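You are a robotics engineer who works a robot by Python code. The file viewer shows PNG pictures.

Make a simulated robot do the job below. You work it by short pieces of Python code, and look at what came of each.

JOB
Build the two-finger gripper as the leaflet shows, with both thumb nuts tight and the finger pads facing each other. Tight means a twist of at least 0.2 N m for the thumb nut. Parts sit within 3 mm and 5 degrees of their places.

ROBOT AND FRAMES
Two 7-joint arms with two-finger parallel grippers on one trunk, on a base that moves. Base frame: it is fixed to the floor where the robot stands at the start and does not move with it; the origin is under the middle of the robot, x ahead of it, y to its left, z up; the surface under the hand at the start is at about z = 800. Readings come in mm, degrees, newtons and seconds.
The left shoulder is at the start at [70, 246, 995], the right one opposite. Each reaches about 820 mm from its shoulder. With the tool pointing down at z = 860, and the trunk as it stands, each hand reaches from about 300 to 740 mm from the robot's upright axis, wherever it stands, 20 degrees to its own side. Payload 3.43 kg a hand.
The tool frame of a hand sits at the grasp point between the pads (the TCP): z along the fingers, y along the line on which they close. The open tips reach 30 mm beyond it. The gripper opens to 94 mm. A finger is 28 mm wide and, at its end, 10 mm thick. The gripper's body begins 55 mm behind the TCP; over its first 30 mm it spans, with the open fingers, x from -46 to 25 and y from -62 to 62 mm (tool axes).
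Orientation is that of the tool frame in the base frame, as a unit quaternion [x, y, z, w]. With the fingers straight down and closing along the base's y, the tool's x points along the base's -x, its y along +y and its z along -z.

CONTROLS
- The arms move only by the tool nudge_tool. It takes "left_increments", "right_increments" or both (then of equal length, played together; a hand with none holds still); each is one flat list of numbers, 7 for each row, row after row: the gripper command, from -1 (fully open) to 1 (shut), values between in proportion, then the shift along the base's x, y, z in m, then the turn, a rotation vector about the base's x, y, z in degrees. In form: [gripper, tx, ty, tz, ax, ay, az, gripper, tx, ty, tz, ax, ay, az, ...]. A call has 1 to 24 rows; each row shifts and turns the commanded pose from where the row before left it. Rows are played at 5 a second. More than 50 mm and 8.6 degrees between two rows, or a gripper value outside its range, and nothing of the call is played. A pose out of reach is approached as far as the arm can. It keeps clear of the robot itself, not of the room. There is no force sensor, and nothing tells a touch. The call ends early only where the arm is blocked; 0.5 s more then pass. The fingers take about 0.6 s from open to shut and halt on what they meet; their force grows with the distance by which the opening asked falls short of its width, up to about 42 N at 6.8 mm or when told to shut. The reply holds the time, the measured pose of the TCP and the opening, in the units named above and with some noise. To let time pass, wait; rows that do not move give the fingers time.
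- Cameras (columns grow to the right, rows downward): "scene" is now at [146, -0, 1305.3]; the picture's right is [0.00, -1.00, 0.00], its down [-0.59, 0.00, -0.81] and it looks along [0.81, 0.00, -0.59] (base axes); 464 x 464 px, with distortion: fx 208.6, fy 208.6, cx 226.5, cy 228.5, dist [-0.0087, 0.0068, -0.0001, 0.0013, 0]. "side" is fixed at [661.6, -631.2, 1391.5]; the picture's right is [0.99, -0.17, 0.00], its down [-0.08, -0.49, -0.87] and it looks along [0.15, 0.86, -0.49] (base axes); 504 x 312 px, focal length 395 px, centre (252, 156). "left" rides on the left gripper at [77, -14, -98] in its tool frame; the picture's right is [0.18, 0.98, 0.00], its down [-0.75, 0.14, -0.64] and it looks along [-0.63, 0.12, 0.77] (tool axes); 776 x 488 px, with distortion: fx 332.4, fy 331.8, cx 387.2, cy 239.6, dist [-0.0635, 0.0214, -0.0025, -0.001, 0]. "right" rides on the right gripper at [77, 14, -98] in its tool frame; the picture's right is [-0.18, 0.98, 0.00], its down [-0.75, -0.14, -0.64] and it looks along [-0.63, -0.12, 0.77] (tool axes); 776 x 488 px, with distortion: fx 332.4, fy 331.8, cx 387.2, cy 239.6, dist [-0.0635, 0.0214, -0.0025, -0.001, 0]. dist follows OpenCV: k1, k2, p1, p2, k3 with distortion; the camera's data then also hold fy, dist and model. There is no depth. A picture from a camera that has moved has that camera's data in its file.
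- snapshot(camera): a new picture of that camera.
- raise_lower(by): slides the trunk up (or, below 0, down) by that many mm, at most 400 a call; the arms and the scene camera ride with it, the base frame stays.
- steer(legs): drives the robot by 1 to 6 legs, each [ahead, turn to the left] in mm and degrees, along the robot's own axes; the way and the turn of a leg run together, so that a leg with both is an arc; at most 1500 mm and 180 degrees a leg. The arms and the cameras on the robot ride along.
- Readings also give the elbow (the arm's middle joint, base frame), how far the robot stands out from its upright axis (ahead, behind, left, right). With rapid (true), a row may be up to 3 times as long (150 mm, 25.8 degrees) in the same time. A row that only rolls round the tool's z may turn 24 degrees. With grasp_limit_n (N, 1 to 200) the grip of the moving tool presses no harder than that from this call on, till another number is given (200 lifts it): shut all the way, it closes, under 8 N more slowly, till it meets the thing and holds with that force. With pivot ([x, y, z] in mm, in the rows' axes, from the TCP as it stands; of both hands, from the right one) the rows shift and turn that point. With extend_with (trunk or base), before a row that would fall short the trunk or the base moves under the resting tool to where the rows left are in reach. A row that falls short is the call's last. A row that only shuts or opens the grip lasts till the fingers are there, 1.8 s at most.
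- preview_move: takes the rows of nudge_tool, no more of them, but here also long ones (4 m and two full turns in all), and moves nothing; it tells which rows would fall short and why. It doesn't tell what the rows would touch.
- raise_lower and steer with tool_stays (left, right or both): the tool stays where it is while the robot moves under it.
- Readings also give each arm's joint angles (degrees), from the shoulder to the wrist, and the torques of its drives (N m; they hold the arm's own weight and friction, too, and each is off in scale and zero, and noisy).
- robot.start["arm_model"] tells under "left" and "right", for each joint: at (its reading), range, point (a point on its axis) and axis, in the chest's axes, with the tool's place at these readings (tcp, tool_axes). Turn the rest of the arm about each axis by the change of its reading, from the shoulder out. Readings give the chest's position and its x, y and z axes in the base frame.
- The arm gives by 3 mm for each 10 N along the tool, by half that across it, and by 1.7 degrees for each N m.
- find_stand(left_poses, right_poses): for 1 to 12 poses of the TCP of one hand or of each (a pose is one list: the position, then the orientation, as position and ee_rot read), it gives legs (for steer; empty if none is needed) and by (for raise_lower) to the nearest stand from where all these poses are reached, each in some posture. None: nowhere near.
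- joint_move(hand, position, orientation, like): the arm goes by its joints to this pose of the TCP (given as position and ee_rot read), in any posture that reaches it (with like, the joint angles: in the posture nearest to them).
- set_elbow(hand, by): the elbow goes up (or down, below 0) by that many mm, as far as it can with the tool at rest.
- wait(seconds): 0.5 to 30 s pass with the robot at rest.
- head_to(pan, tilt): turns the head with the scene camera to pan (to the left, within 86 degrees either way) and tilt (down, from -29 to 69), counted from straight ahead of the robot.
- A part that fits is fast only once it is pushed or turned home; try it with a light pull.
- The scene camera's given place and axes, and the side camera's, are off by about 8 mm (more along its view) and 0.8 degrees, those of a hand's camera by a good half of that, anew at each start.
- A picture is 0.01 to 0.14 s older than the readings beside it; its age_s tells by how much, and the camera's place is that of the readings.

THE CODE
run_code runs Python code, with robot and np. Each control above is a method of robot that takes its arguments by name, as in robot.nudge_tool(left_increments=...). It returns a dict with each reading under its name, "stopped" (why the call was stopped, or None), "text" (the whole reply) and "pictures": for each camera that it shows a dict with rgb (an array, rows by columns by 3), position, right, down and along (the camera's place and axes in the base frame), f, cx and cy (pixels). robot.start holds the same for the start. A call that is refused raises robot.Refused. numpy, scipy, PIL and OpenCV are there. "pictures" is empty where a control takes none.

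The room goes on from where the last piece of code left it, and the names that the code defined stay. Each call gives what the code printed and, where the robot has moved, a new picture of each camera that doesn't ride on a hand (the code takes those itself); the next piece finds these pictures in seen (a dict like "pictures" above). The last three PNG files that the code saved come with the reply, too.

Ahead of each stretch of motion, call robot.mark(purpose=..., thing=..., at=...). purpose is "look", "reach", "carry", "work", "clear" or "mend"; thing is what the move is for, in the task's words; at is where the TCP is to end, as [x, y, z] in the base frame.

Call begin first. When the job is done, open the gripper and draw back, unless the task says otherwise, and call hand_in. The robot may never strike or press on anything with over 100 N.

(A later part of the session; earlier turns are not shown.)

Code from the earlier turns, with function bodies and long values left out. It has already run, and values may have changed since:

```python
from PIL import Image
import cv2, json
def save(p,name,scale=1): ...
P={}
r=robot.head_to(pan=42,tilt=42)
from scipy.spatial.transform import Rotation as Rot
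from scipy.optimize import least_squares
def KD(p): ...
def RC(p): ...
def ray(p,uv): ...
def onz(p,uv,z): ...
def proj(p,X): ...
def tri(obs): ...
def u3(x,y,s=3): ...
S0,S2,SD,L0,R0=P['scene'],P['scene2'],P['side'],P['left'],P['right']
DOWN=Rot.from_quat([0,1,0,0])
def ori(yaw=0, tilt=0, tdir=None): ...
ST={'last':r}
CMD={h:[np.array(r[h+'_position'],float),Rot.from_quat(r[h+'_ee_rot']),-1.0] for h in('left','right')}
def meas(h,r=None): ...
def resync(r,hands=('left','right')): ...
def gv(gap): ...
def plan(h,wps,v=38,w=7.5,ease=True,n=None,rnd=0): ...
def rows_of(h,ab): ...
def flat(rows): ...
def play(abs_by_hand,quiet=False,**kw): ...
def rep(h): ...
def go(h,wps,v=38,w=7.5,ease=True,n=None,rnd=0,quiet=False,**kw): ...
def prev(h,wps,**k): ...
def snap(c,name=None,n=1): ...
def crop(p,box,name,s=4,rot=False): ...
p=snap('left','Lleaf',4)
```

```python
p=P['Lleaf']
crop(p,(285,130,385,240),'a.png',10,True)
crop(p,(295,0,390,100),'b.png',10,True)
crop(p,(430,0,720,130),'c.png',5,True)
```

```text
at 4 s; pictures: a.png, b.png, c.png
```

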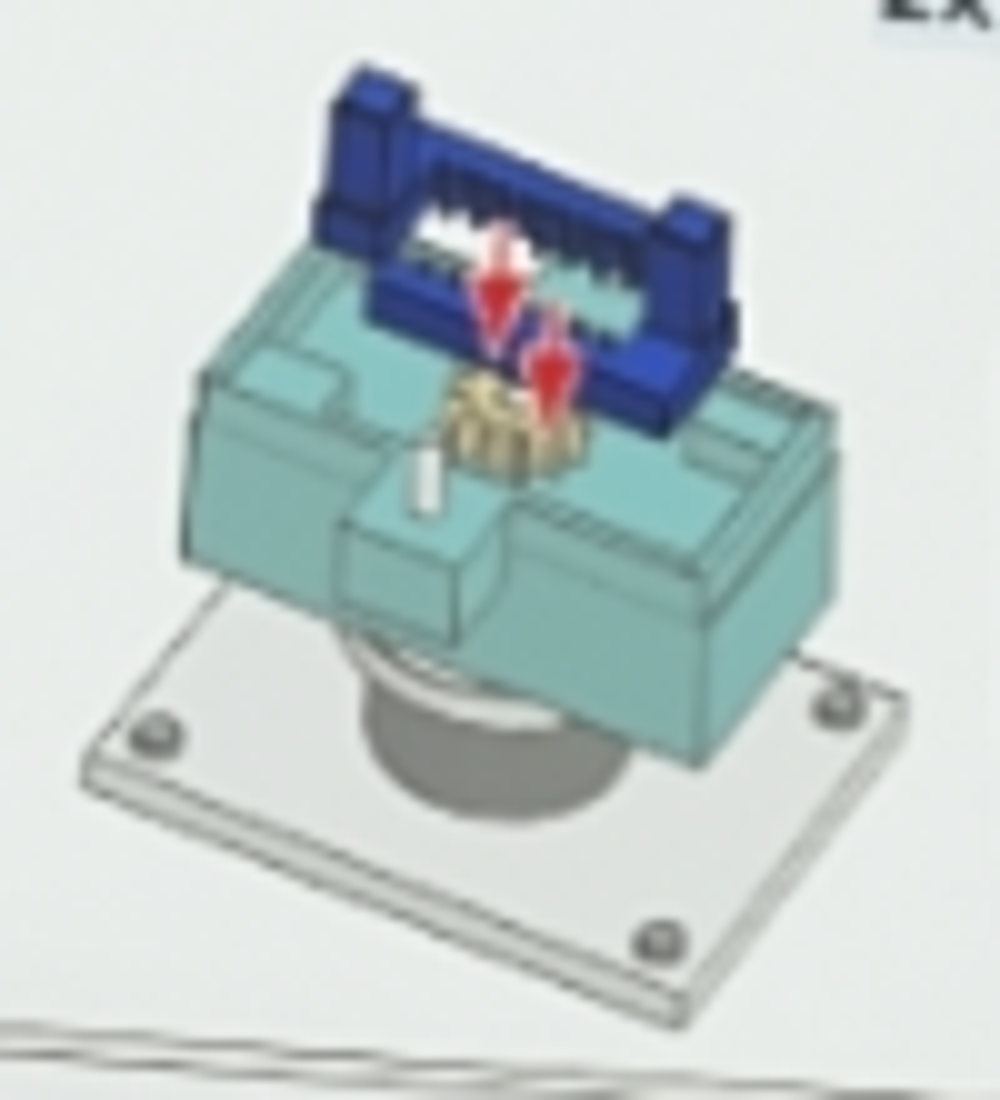

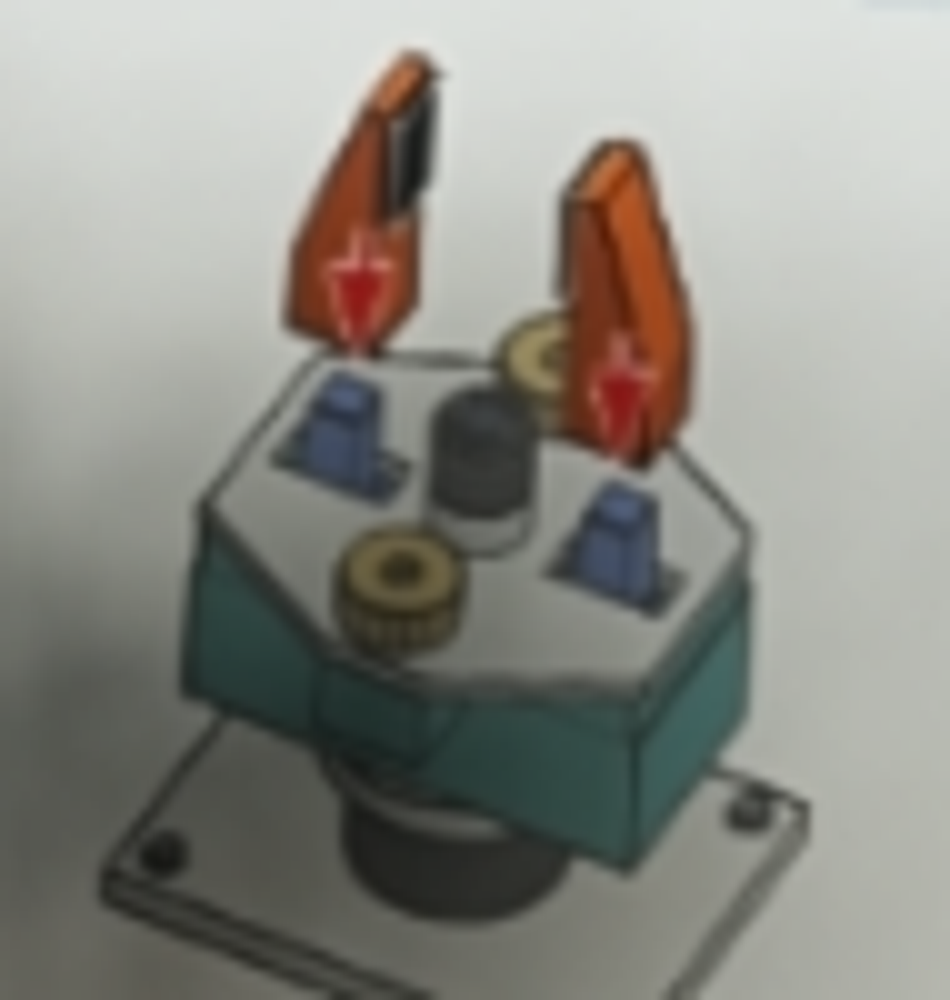

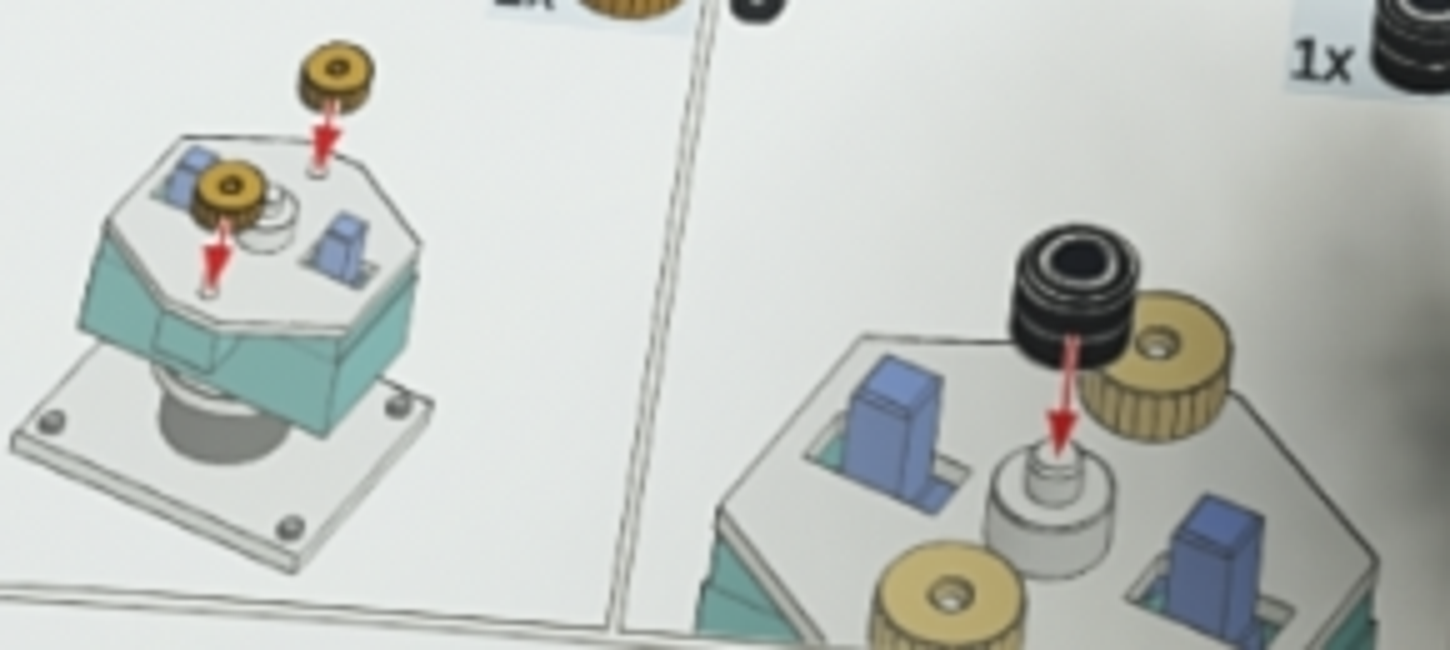

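```python
p=snap('scene','S3',6)
print({k:v for k,v in p.items() if k not in('rgb','rd')})
crop(p,(130,140,300,290),'a.png',8)
crop(p,(0,264,300,464),'b.png',4)
for z in (1040,1080,1120,1160):
    print(z,[onz(p,uv,z) for uv in [(160,350),(272,463),(42,463),(207,402)]])
print(ST['last']['stands out'])
print([m for m in dir(robot) if not m.startswith('_')])
```

```text
{'position': array([ 118.2,   61.1, 1295.7]), 'right': array([ 0.67, -0.74, -0.  ]), 'down': array([-0.5 , -0.45, -0.74]), 'along': array([ 0.55,  0.5 , -0.67]), 'f': 208.6, 'cx': 226.5, 'cy': 228.5, 'fy': 208.6, 'dist': array([-0.01,  0.01, -0.  ,  0.  ,  0.  ]), 'model': 'radial', 'age_s': 0.041, 'cam': 'scene'}
1040 [array([ 129.27,  170.9 , 1040.  ]), array([ 141.66,   32.8 , 1040.  ]), array([  17.37,  172.54, 1040.  ]), array([ 132.92,   99.61, 1040.  ])]
1080 [array([ 127.54,  153.73, 1080.  ]), array([ 137.99,   37.23, 1080.  ]), array([  33.15,  155.11, 1080.  ]), array([ 130.62,   93.58, 1080.  ])]
1120 [array([ 125.81,  136.55, 1120.  ]), array([ 134.32,   41.65, 1120.  ]), array([  48.92,  137.67, 1120.  ]), array([ 128.31,   87.56, 1120.  ])]
1160 [array([ 124.08,  119.37, 1160.  ]), array([ 130.65,   46.08, 1160.  ]), array([  64.69,  120.24, 1160.  ]), array([ 126.01,   81.54, 1160.  ])]
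[452.0, 272.0, 603.0, 487.0]
['Refused', 'start']
at 4 s; pictures: a.png, b.png
```

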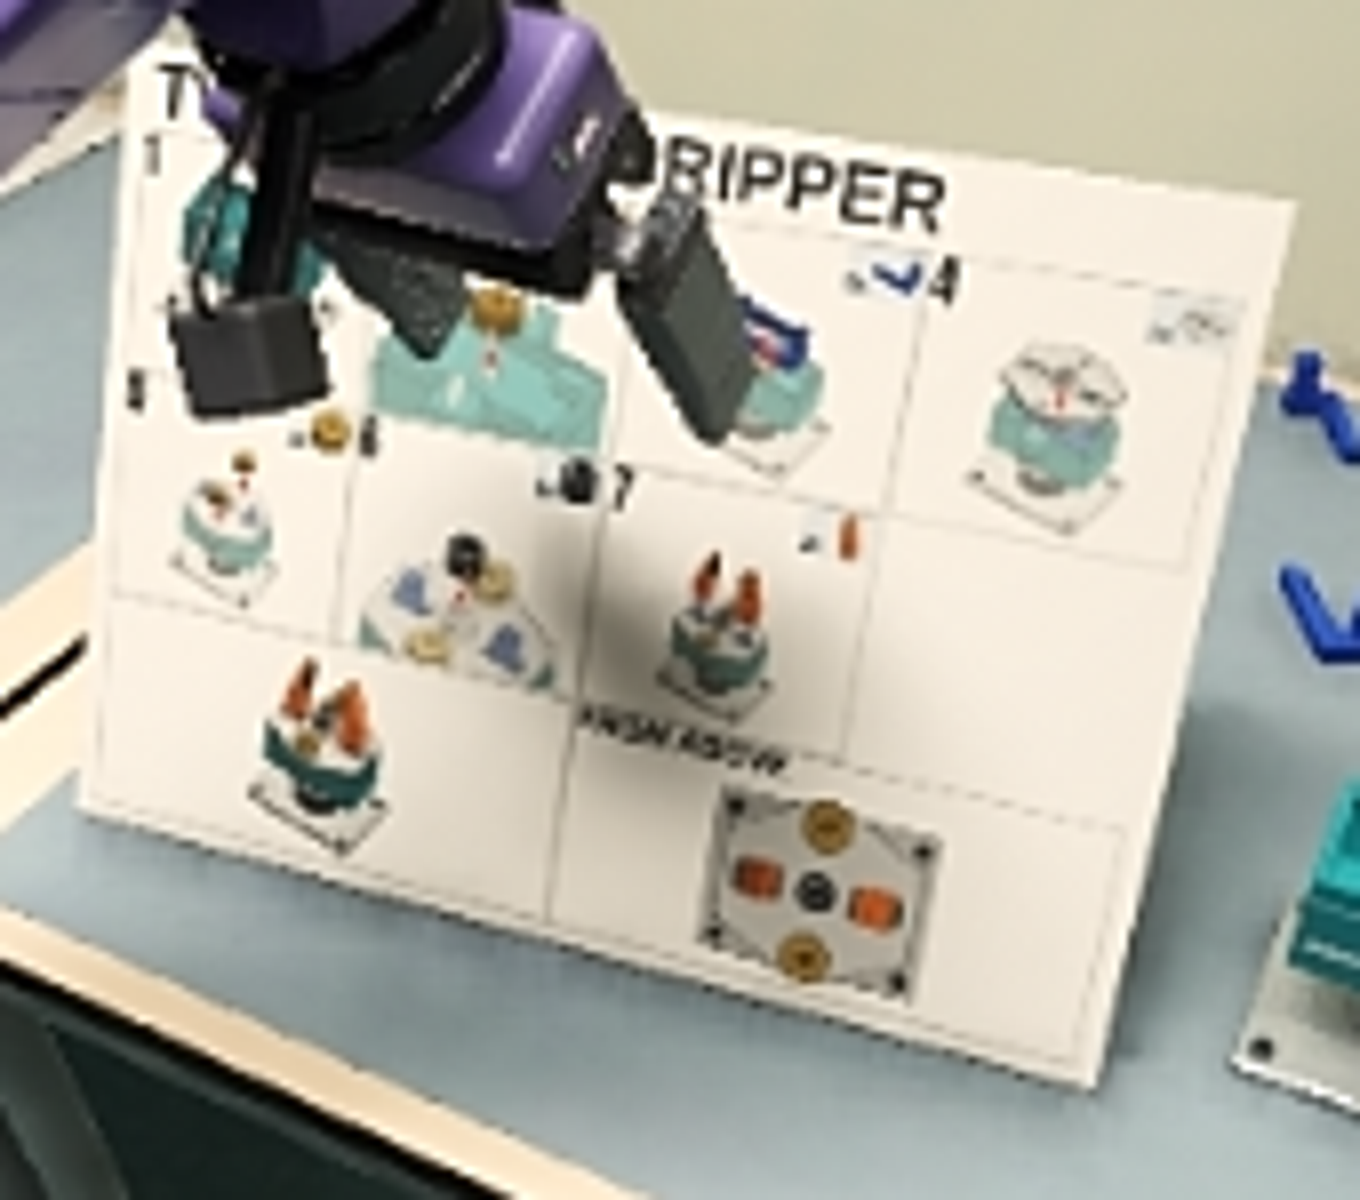

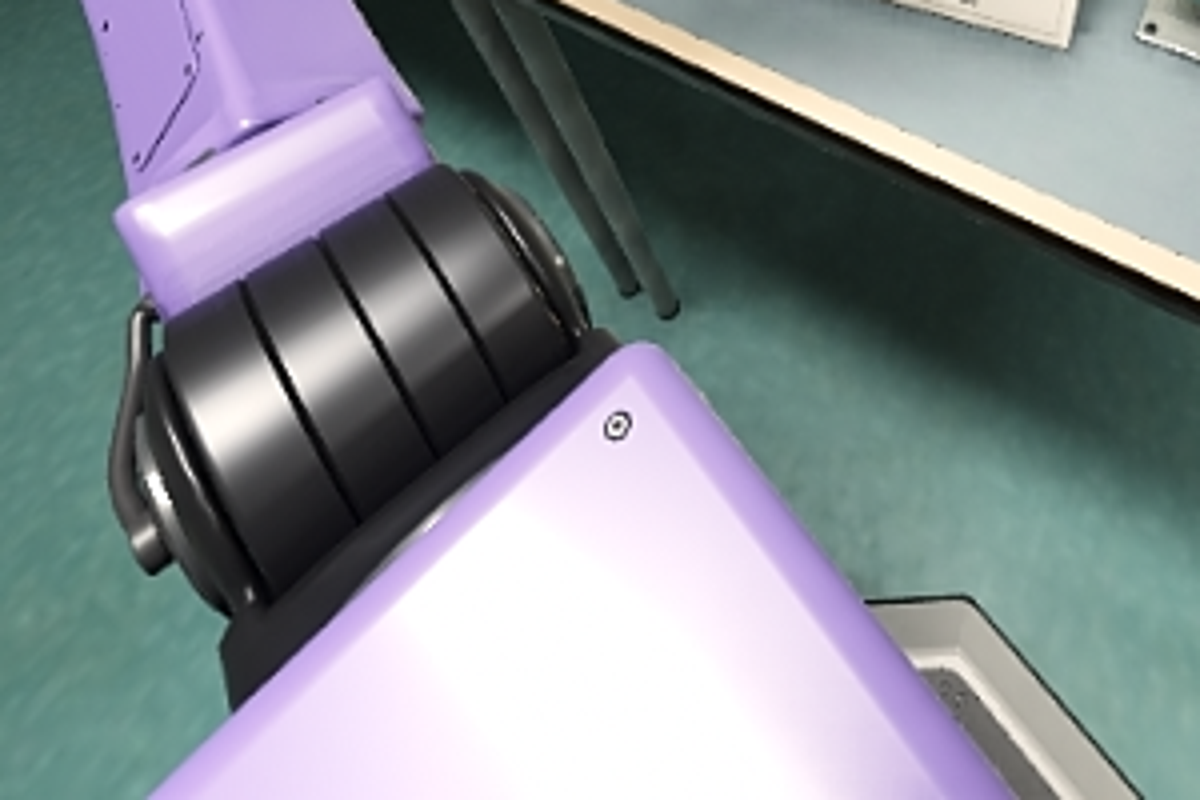

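```python
AM=robot.start['arm_model']
def fk(h,q,chest=(0,0,0),hd=0,pts=False):
    m=AM[h];Rm=np.eye(3);t=np.zeros(3);J=[]
    for i in range(7):
        a=np.array(m['axis'][i]);a=a/np.linalg.norm(a);p0=np.array(m['point'][i])
        J.append(Rm@p0+t)
        Ri=cv2.Rodrigues(a*np.radians(q[i]-m['at'][i]))[0]
        t=t+Rm@(p0-Ri@p0);Rm=Rm@Ri
    Z=cv2.Rodrigues(np.array([0,0,np.radians(hd)]))[0]
    pos=Z@(Rm@np.array(m['tcp'])+t)+chest;Rt=Z@Rm@np.array(m['tool_axes']).T
    if pts: return pos,Rt,np.array(J)@Z.T+chest
    return pos,Rt
print(fk('left',ST['last']['left_joint angles'],ST['last']['chest position'])[0],ST['last']['left_position'],ST['last']['chest position'])
def ik(h,pos,R,q0,chest,hd=0,wq=.02):
    rg=np.array(AM[h]['range']);Rm=R.as_matrix()
    def f(q):
        p,Rt=fk(h,q,chest,hd)
        return np.r_[p-pos,200*cv2.Rodrigues(Rt@Rm.T)[0].ravel(),wq*(q-q0)]
    s=least_squares(f,np.clip(q0,rg[:,0]+.1,rg[:,1]-.1),bounds=(rg[:,0],rg[:,1]))
    return s.x,np.linalg.norm(s.fun[:6])
S3=P['S3']
print('leg',onz(S3,(167,341.5),0),'edge',[onz(S3,uv,803) for uv in [(140,264.5),(299,339)]])
crop(P['L0'],(340,220,490,340),'a.png',8,True)
q=snap('side','SD',8)
crop(q,(195,130,385,312),'b.png',7)
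crop(P['R0'],(470,235,776,350),'c.png',5,True)
```

```text
[ 398.57  414.69 1050.84] [397.5, 415.5, 1051.6] [0.8, 0.2, 993.6]
leg [227.91 625.07   0.  ] edge [array([234.84, 511.31, 803.  ]), array([359.57,  61.49, 803.  ])]
at 4 s; pictures: a.png, b.png, c.png
```

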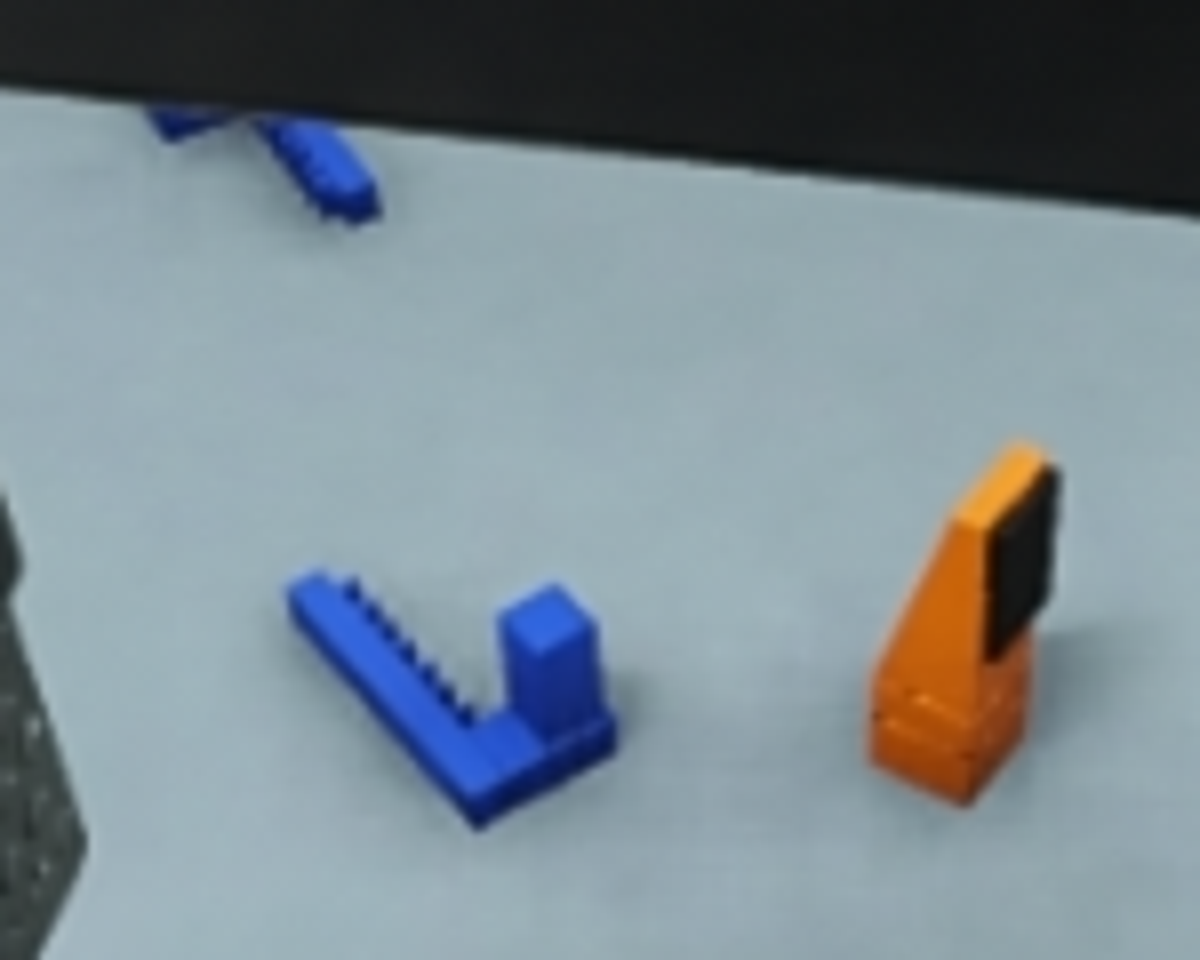

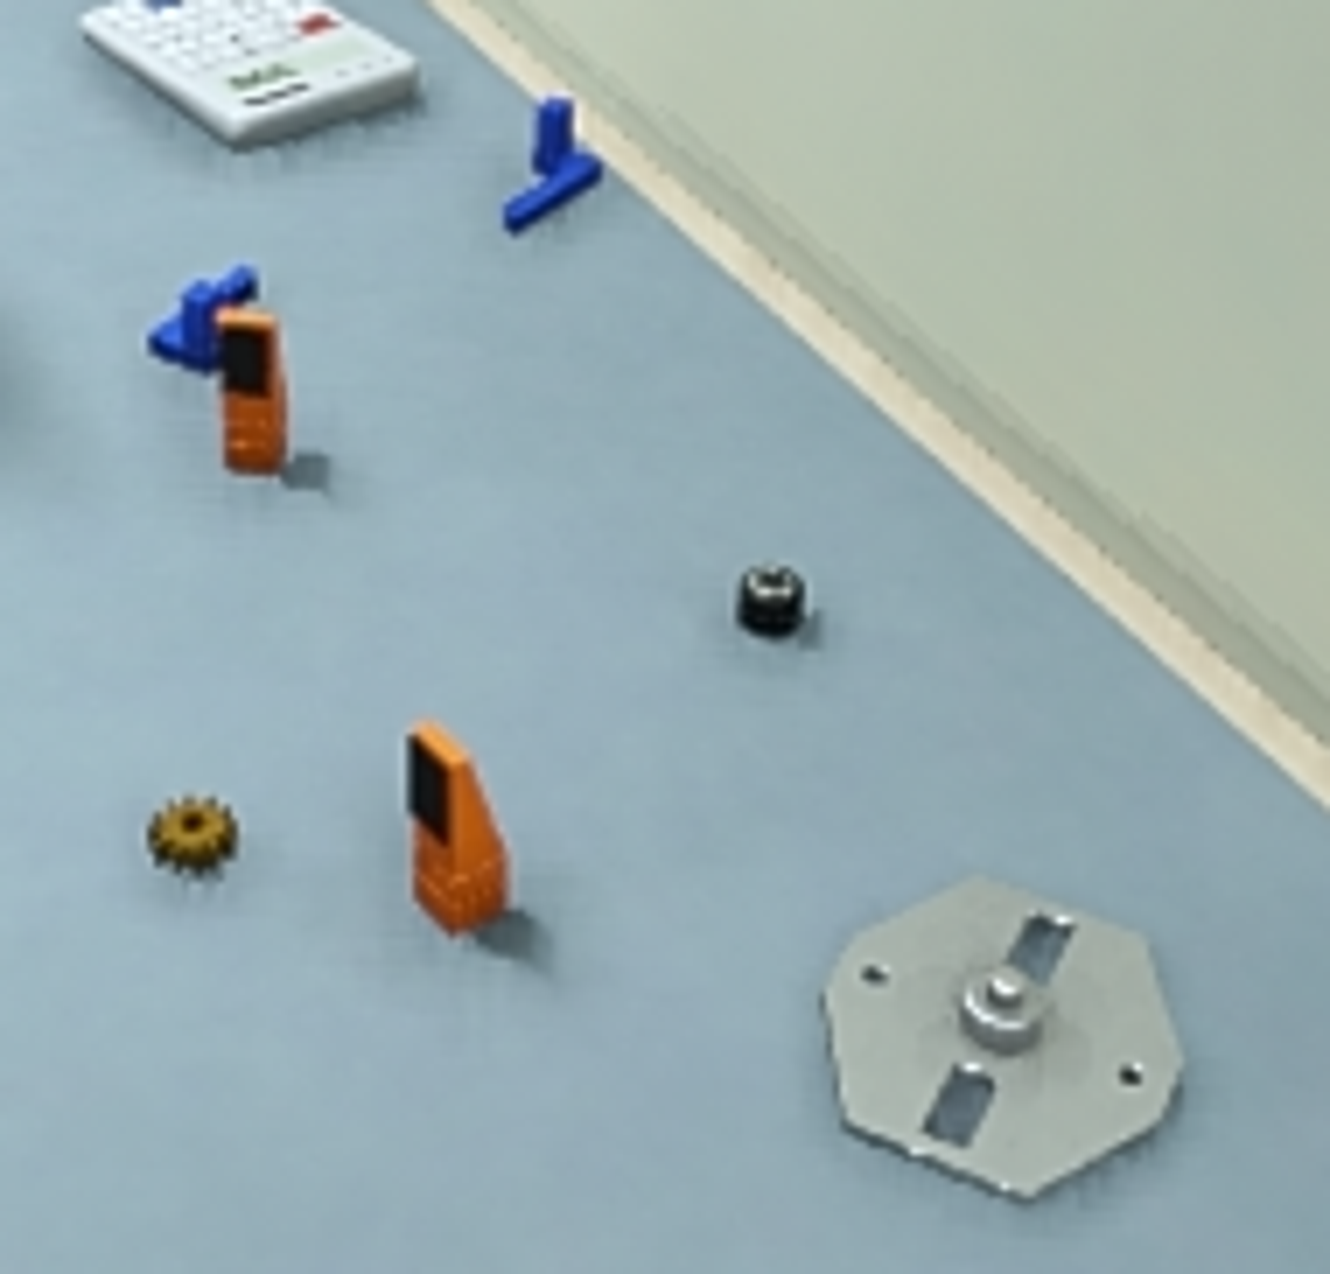

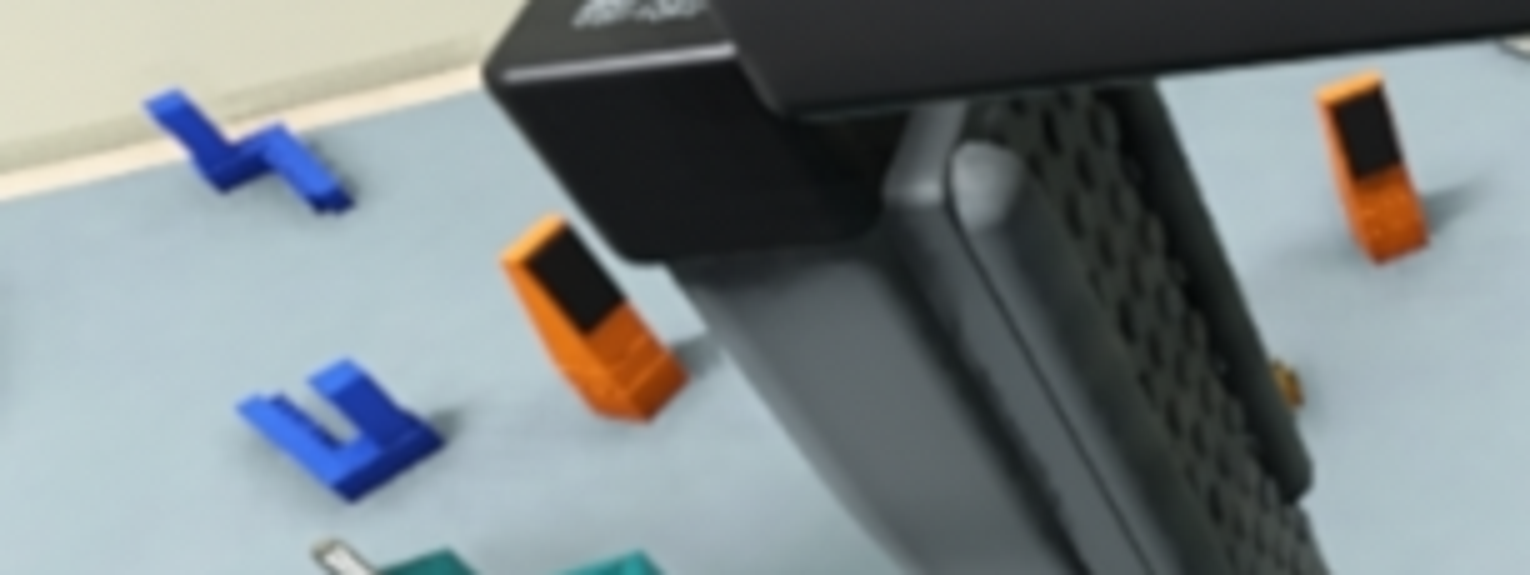

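```python
def cp(box,s,rot=False):
    w,h_=(box[2]-box[0])*s,(box[3]-box[1])*s
    def f(x,y):
        if rot: x,y=w-1-x,h_-1-y
        return (box[0]+(x+.5)/s-.5,box[1]+(y+.5)/s-.5)
    return f
def hd(a,b): d=b-a; return round(float(np.degrees(np.arctan2(d[1],d[0]))),1),round(float(np.linalg.norm(d[:2])),1)
L0=P['L0'];R0=P['R0'];SD=P['SD']
f=cp((340,220,490,340),8,True)
A=onz(L0,f(472,800),812);B=onz(L0,f(286,588),812);C=onz(L0,f(612,722),812);print('rack1',A,hd(A,B),hd(A,C))
A=onz(L0,f(968,808),803);B=onz(L0,f(870,762),803);C=onz(L0,f(1026,738),803);print('f1',A,hd(B,A),hd(A,C))
f=cp((195,130,385,312),7)
A=onz(SD,f(602,176),803);B=onz(SD,f(515,234),803);print('rack2',A,hd(A,B))
A=onz(SD,f(875,973),806);B=onz(SD,f(1130,1075),806);print('cover',(A+B)/2,hd(A,B))
A=onz(SD,f(458,936),803);B=onz(SD,f(510,903),803);C=onz(SD,f(415,895),803);print('f2',A,hd(B,A),hd(A,C))
A=onz(L0,u3(546,103,2),808);B=onz(L0,u3(804,72,2),808);C=onz(L0,u3(818,264,2),808);print('plate',hd(A,B),hd(B,C))
crop(L0,(250,25,420,190),'a.png',8,True)
crop(R0,(590,100,776,250),'b.png',8,True)
```

```text
rack1 [707.58 271.52 812.  ] (47.8, 60.8) (-41.7, 27.8)
f1 [728.26 192.54 803.  ] (-111.4, 19.1) (-23.3, 18.7)
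rack2 [924.15 379.92 803.  ] (-138.5, 63.0)
cover [ 920.66 -112.6   806.  ] (-40.2, 74.3)
f2 [778.39 -51.25 803.  ] (-149.3, 20.5) (117.0, 20.8)
plate (106.3, 117.4) (16.8, 88.5)
at 4 s; pictures: a.png, b.png
```

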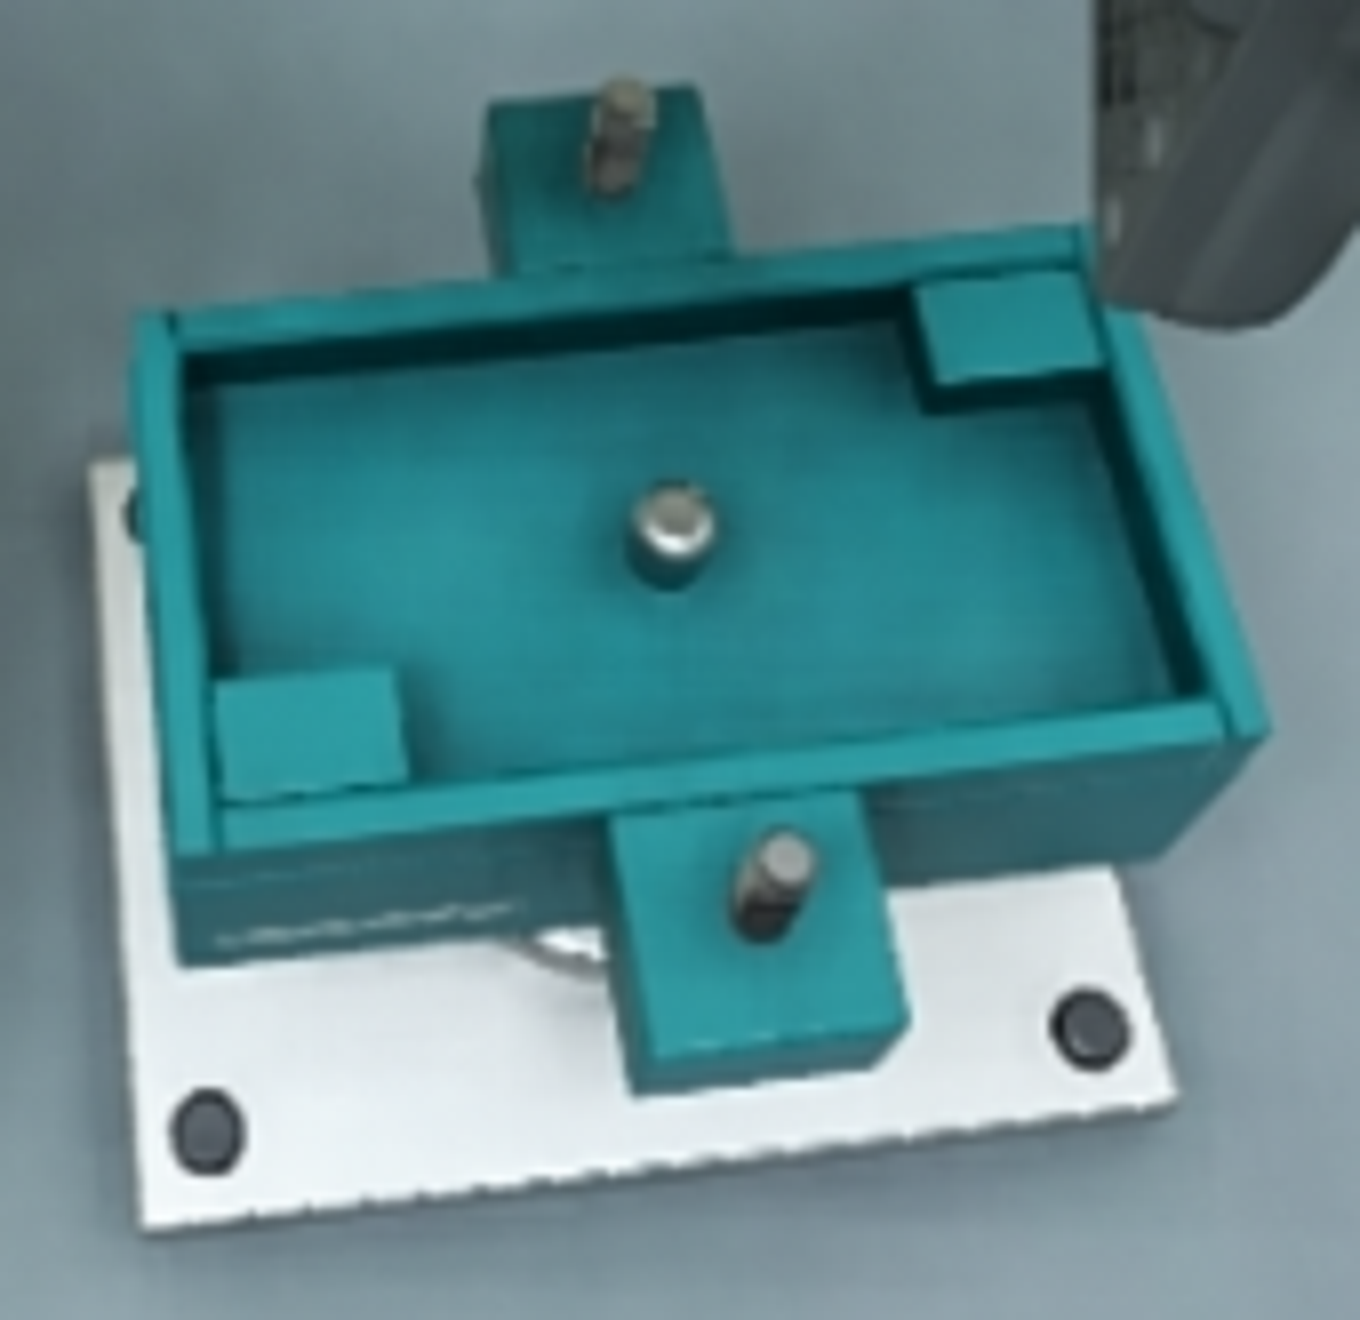

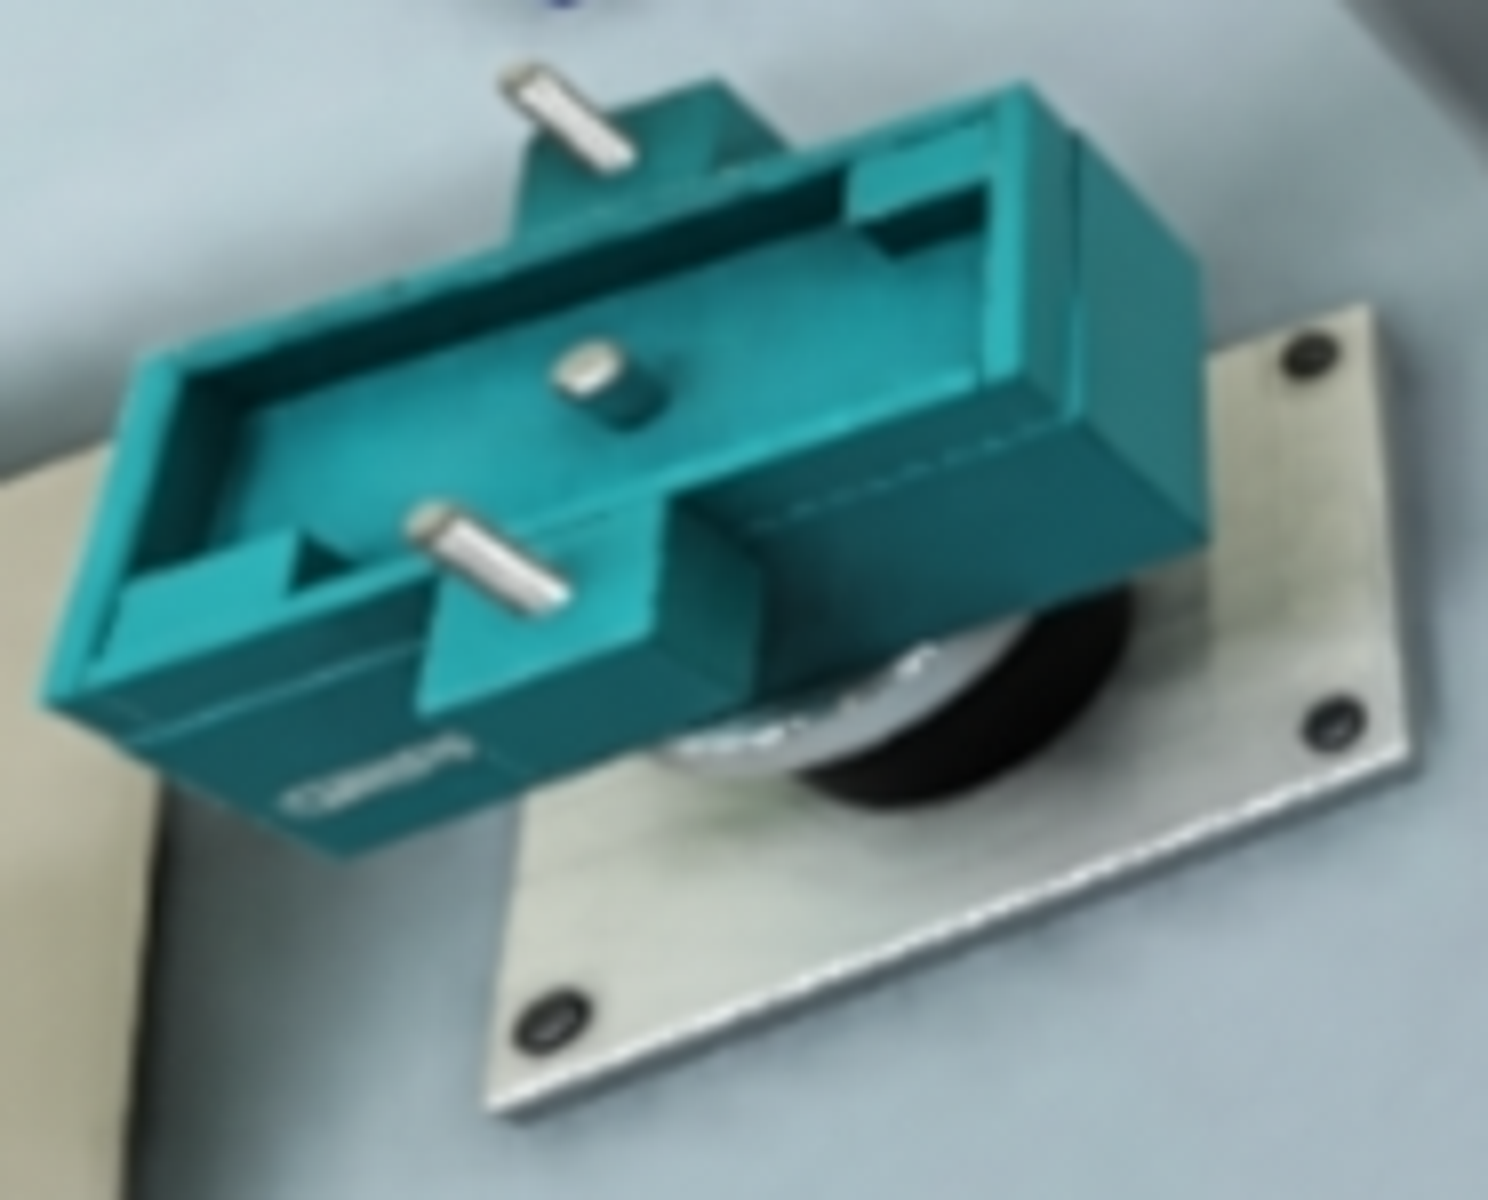

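```python
TH=15.6
nn=np.array([np.cos(np.radians(TH)),np.sin(np.radians(TH)),0]);tt=np.array([-nn[1],nn[0],0])
def ab(a,b,z=0): return a*nn+b*tt+np.array([0,0,z])
tasksR=dict(gear=((704,-7,832),ori(16)),pin=((551,143,905),ori(16)),r1=((728,258,845),ori(48)),r1p=((559,116,915),ori(106)),
 r2=((905,394,845),ori(42,20)),r2p=((543,170,915),ori(106,20)),cover=((918,-115,838),ori(50)),coverp=((551,143,925),ori(106)),
 lens=((905,68,835),ori(16)),f1=((745,194,845),ori(69)),f2=((781,-43,845),ori(31)),f2p=((559,116,935),ori(-74)))
tasksL=dict(n1=((676,734,832),ori(16)),n2=((728,688,832),ori(16)),np1=((515,133,925),ori(16)),np2=((587,153,925),ori(106)),np3=((587,153,925),ori(-74)),r2=((905,394,845),ori(42,20)))
def scan(a0,b0,hdg,z):
    ch=ab(a0,b0,z);print('chest',ch)
    for h,T,q0s in (('right',tasksR,[[130,40,50,80,90,110,0],[130,40,50,80,-20,-110,0]]),('left',tasksL,[[130,30,20,80,25,-100,41]])):
        for q0 in q0s:
            print(h,q0)
            for k,(p_,R) in T.items():
                best=None
                for q7 in (0,120,-120):
                    qq=np.array(q0,float);qq[6]=q7
                    q,e=ik(h,np.array(p_,float),R,qq,ch,hdg,wq=np.array([.02,.02,.02,.002,.002,.002,.001]))
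                    if best is None or e<best[1]-.5: best=(q,e)
                    if e<1:break
                print('  ',k,best[0].round(),round(best[1],1),'elb',fk(h,best[0],ch,hdg,True)[2][3].round())
scan(250,180,TH,1150)
```

```text
chest [ 192.39  240.6  1150.  ]
right [130, 40, 50, 80, 90, 110, 0]
   gear [136.  22. -10. 112. 150.  26. 172.] 0.0 elb [ 554.  -34. 1321.]
   pin [ 130.   55.   39.  142.   70.   74. -124.] 0.0 elb [ 535. -156. 1247.]
   r1 [123.   2.  21.  91. 137.  44. 172.] 0.0 elb [ 575.   91. 1283.]
   r1p [131.  66.  38. 144.  65.  83. 136.] 0.0 elb [ 506. -195. 1221.]
   r2 [ 82. -11.  50.  11. 112.  63. 156.] 7.7 elb [ 568.  172. 1091.]
   r2p [130.  68.  37. 143.  79.  60. 138.] 0.0 elb [ 502. -202. 1211.]
   cover [ 90.  39.  42.  28. 111.  82. 103.] 0.0 elb [ 600.  -74. 1127.]
   coverp [132.  57.  41. 143.  72.  78. 143.] 0.0 elb [ 527. -164. 1248.]
   lens [ 97.  30.  43.  48. 106.  75. 166.] 0.0 elb [ 612.  -28. 1159.]
   f1 [112.  32.  41.  95.  92.  63. 158.] 0.0 elb [ 600.  -42. 1225.]
   f2 [119.  64.  33.  93.  83.  70. 164.] 0.0 elb [ 524. -186. 1197.]
   f2p [133.  68.  41. 144.  67.  87. -47.] 0.3 elb [ 500. -200. 1220.]
right [130, 40, 50, 80, -20, -110, 0]
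   gear [122.  73.  32. 112. -71. -72.  54.] 0.0 elb [ 493. -214. 1182.]
   pin [130.  55.  39. 142. -69. -74.  97.] 0.0 elb [ 535. -156. 1247.]
   r1 [109.  23.  46.  91. -52. -64.  40.] 0.0 elb [ 608.    4. 1220.]
   r1p [131.  66.  38. 144. -67. -83.   4.] 0.0 elb [ 507. -195. 1220.]
   r2 [ 82. -11.  50.  11. -34. -63.  10.] 7.8 elb [ 568.  172. 1091.]
   r2p [130.  68.  36. 143. -69. -60. -10.] 0.0 elb [ 502. -202. 1211.]
   cover [ 90.  39.  42.  28. -22. -82. -30.] 0.0 elb [ 600.  -74. 1127.]
   coverp [132.  57.  41. 143. -64. -78.   7.] 0.0 elb [ 527. -164. 1248.]
   lens [ 97.  30.  43.  48. -32. -75.  27.] 0.0 elb [ 612.  -28. 1159.]
   f1 [111.  32.  42.  95. -54. -64.  13.] 0.0 elb [ 600.  -44. 1222.]
   f2 [121.  63.  30.  93. -57. -69.  22.] 0.0 elb [ 526. -182. 1203.]
   f2p [155.  48.  19. 144. -58. -62. 172.] 0.3 elb [ 490. -148. 1320.]
left [130, 30, 20, 80, 25, -100, 41]
   n1 [111.  25.  18.  67. -20. -58.  23.] 0.0 elb [ 411.  677. 1220.]
   n2 [105.  15.  20.  55. -11. -64.  26.] 0.0 elb [ 445.  636. 1195.]
   np1 [120. -23.  68.  89. -38. -71. 118.] 0.0 elb [ 449.  424. 1268.]
   np2 [ 118.  -23.   62.   78.  -32.  -73. -165.] 0.0 elb [ 455.  427. 1257.]
   np3 [118. -23.  62.  78. -32. -73.  15.] 0.0 elb [ 455.  427. 1257.]
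   r2 [ 82. -23.  45.  11. -51. -66.  83.] 48.8 elb [ 472.  437. 1092.]
at 4 s; pictures: none, as the robot has not moved
```

```python
robot.mark(purpose="reach",thing="pinion",at=[400,-140,1170])
r=robot.raise_lower(by=170);resync(r);print(r['stopped'],r['chest position'],r['left_position'],r['right_position'])
q0=np.array(r['right_joint angles']);q0[4:]=[-20,-110,0]
q,e=ik('right',np.array([400,-140,1170.]),ori(95),q0,np.array(r['chest position']),0,wq=np.array([.02,.02,.02,.002,.002,.002,.001]));print(q,e)
try:
    r=robot.joint_move(hand='right',position=[400,-140,1170],orientation=[float(x) for x in ori(95).as_quat()],like=[float(x) for x in q])
    ST['last']=r;CMD['right'][0]=np.array([400,-140,1170.]);CMD['right'][1]=ori(95);print(r['text']);rep('right')
except robot.Refused as ex: print(ex)
p=snap('right','Rtrunk',3);crop(p,(0,0,776,488),'a.png',2,True)
p=snap('left','Lup',3);crop(p,(0,0,776,488),'b.png',2,True)
```

```text
None [-0.1, -0.4, 1164.9] [398.4, 414.4, 1220.3] [394.7, -152.9, 1234.7]
[ 150.75   39.21   56.55  112.43  -13.39 -103.02   -5.52] 0.0002391794938561342
clock: 11.3
left_position: [397.9, 415.0, 1220.9]
left_ee_rot: [-0.122, 0.958, 0.033, 0.257]
left_finger_gap: 94.1
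left_joint angles: [168.7, 92.2, 54.9, 122.6, -39.1, -135.7, 93.5]
left_joint torques: [7.76, -10.9, 6.32, -3.87, -0.34, 0.02, 0.18]
left_elbow: [88.4, 534.7, 1175.1]
right_position: [400.1, -139.3, 1169.5]
right_ee_rot: [0.737, -0.676, -0.001, -0.001]
right_finger_gap: 94.0
right_joint angles: [150.0, 39.7, 57.4, 112.4, -13.5, -103.7, -4.9]
right_joint torques: [11.45, -0.43, 4.52, -5.67, 0.0, 0.09, -0.24]
right_elbow: [200.0, -411.9, 1367.2]
trunk travel left (down, up): [-745.0, 95.0]
robot x, y, heading: [-2.6, -1.6, 0.2]
stands out: [463.0, 272.0, 603.0, 487.0]
chest position: [0.1, -0.2, 1165.3]
chest axes: [[1.0, 0.0, -0.0001], [0.0, 1.0, -0.0001], [0.0001, 0.0001, 1.0]]
head pan, tilt: [41.9, 42.0]
right t 11.3 pos [ 400.1 -139.3 1169.5] err [ 0.1  0.7 -0.5] rerr [ 0.16  0.01 -0.06] gap 94.0 
   q [150.0, 39.7, 57.4, 112.4, -13.5, -103.7, -4.9] tq [11.45, -0.43, 4.52, -5.67, 0.0, 0.09, -0.24] elb [200.0, -411.9, 1367.2]
at 11 s; pictures: scene, side, a.png, b.png
```

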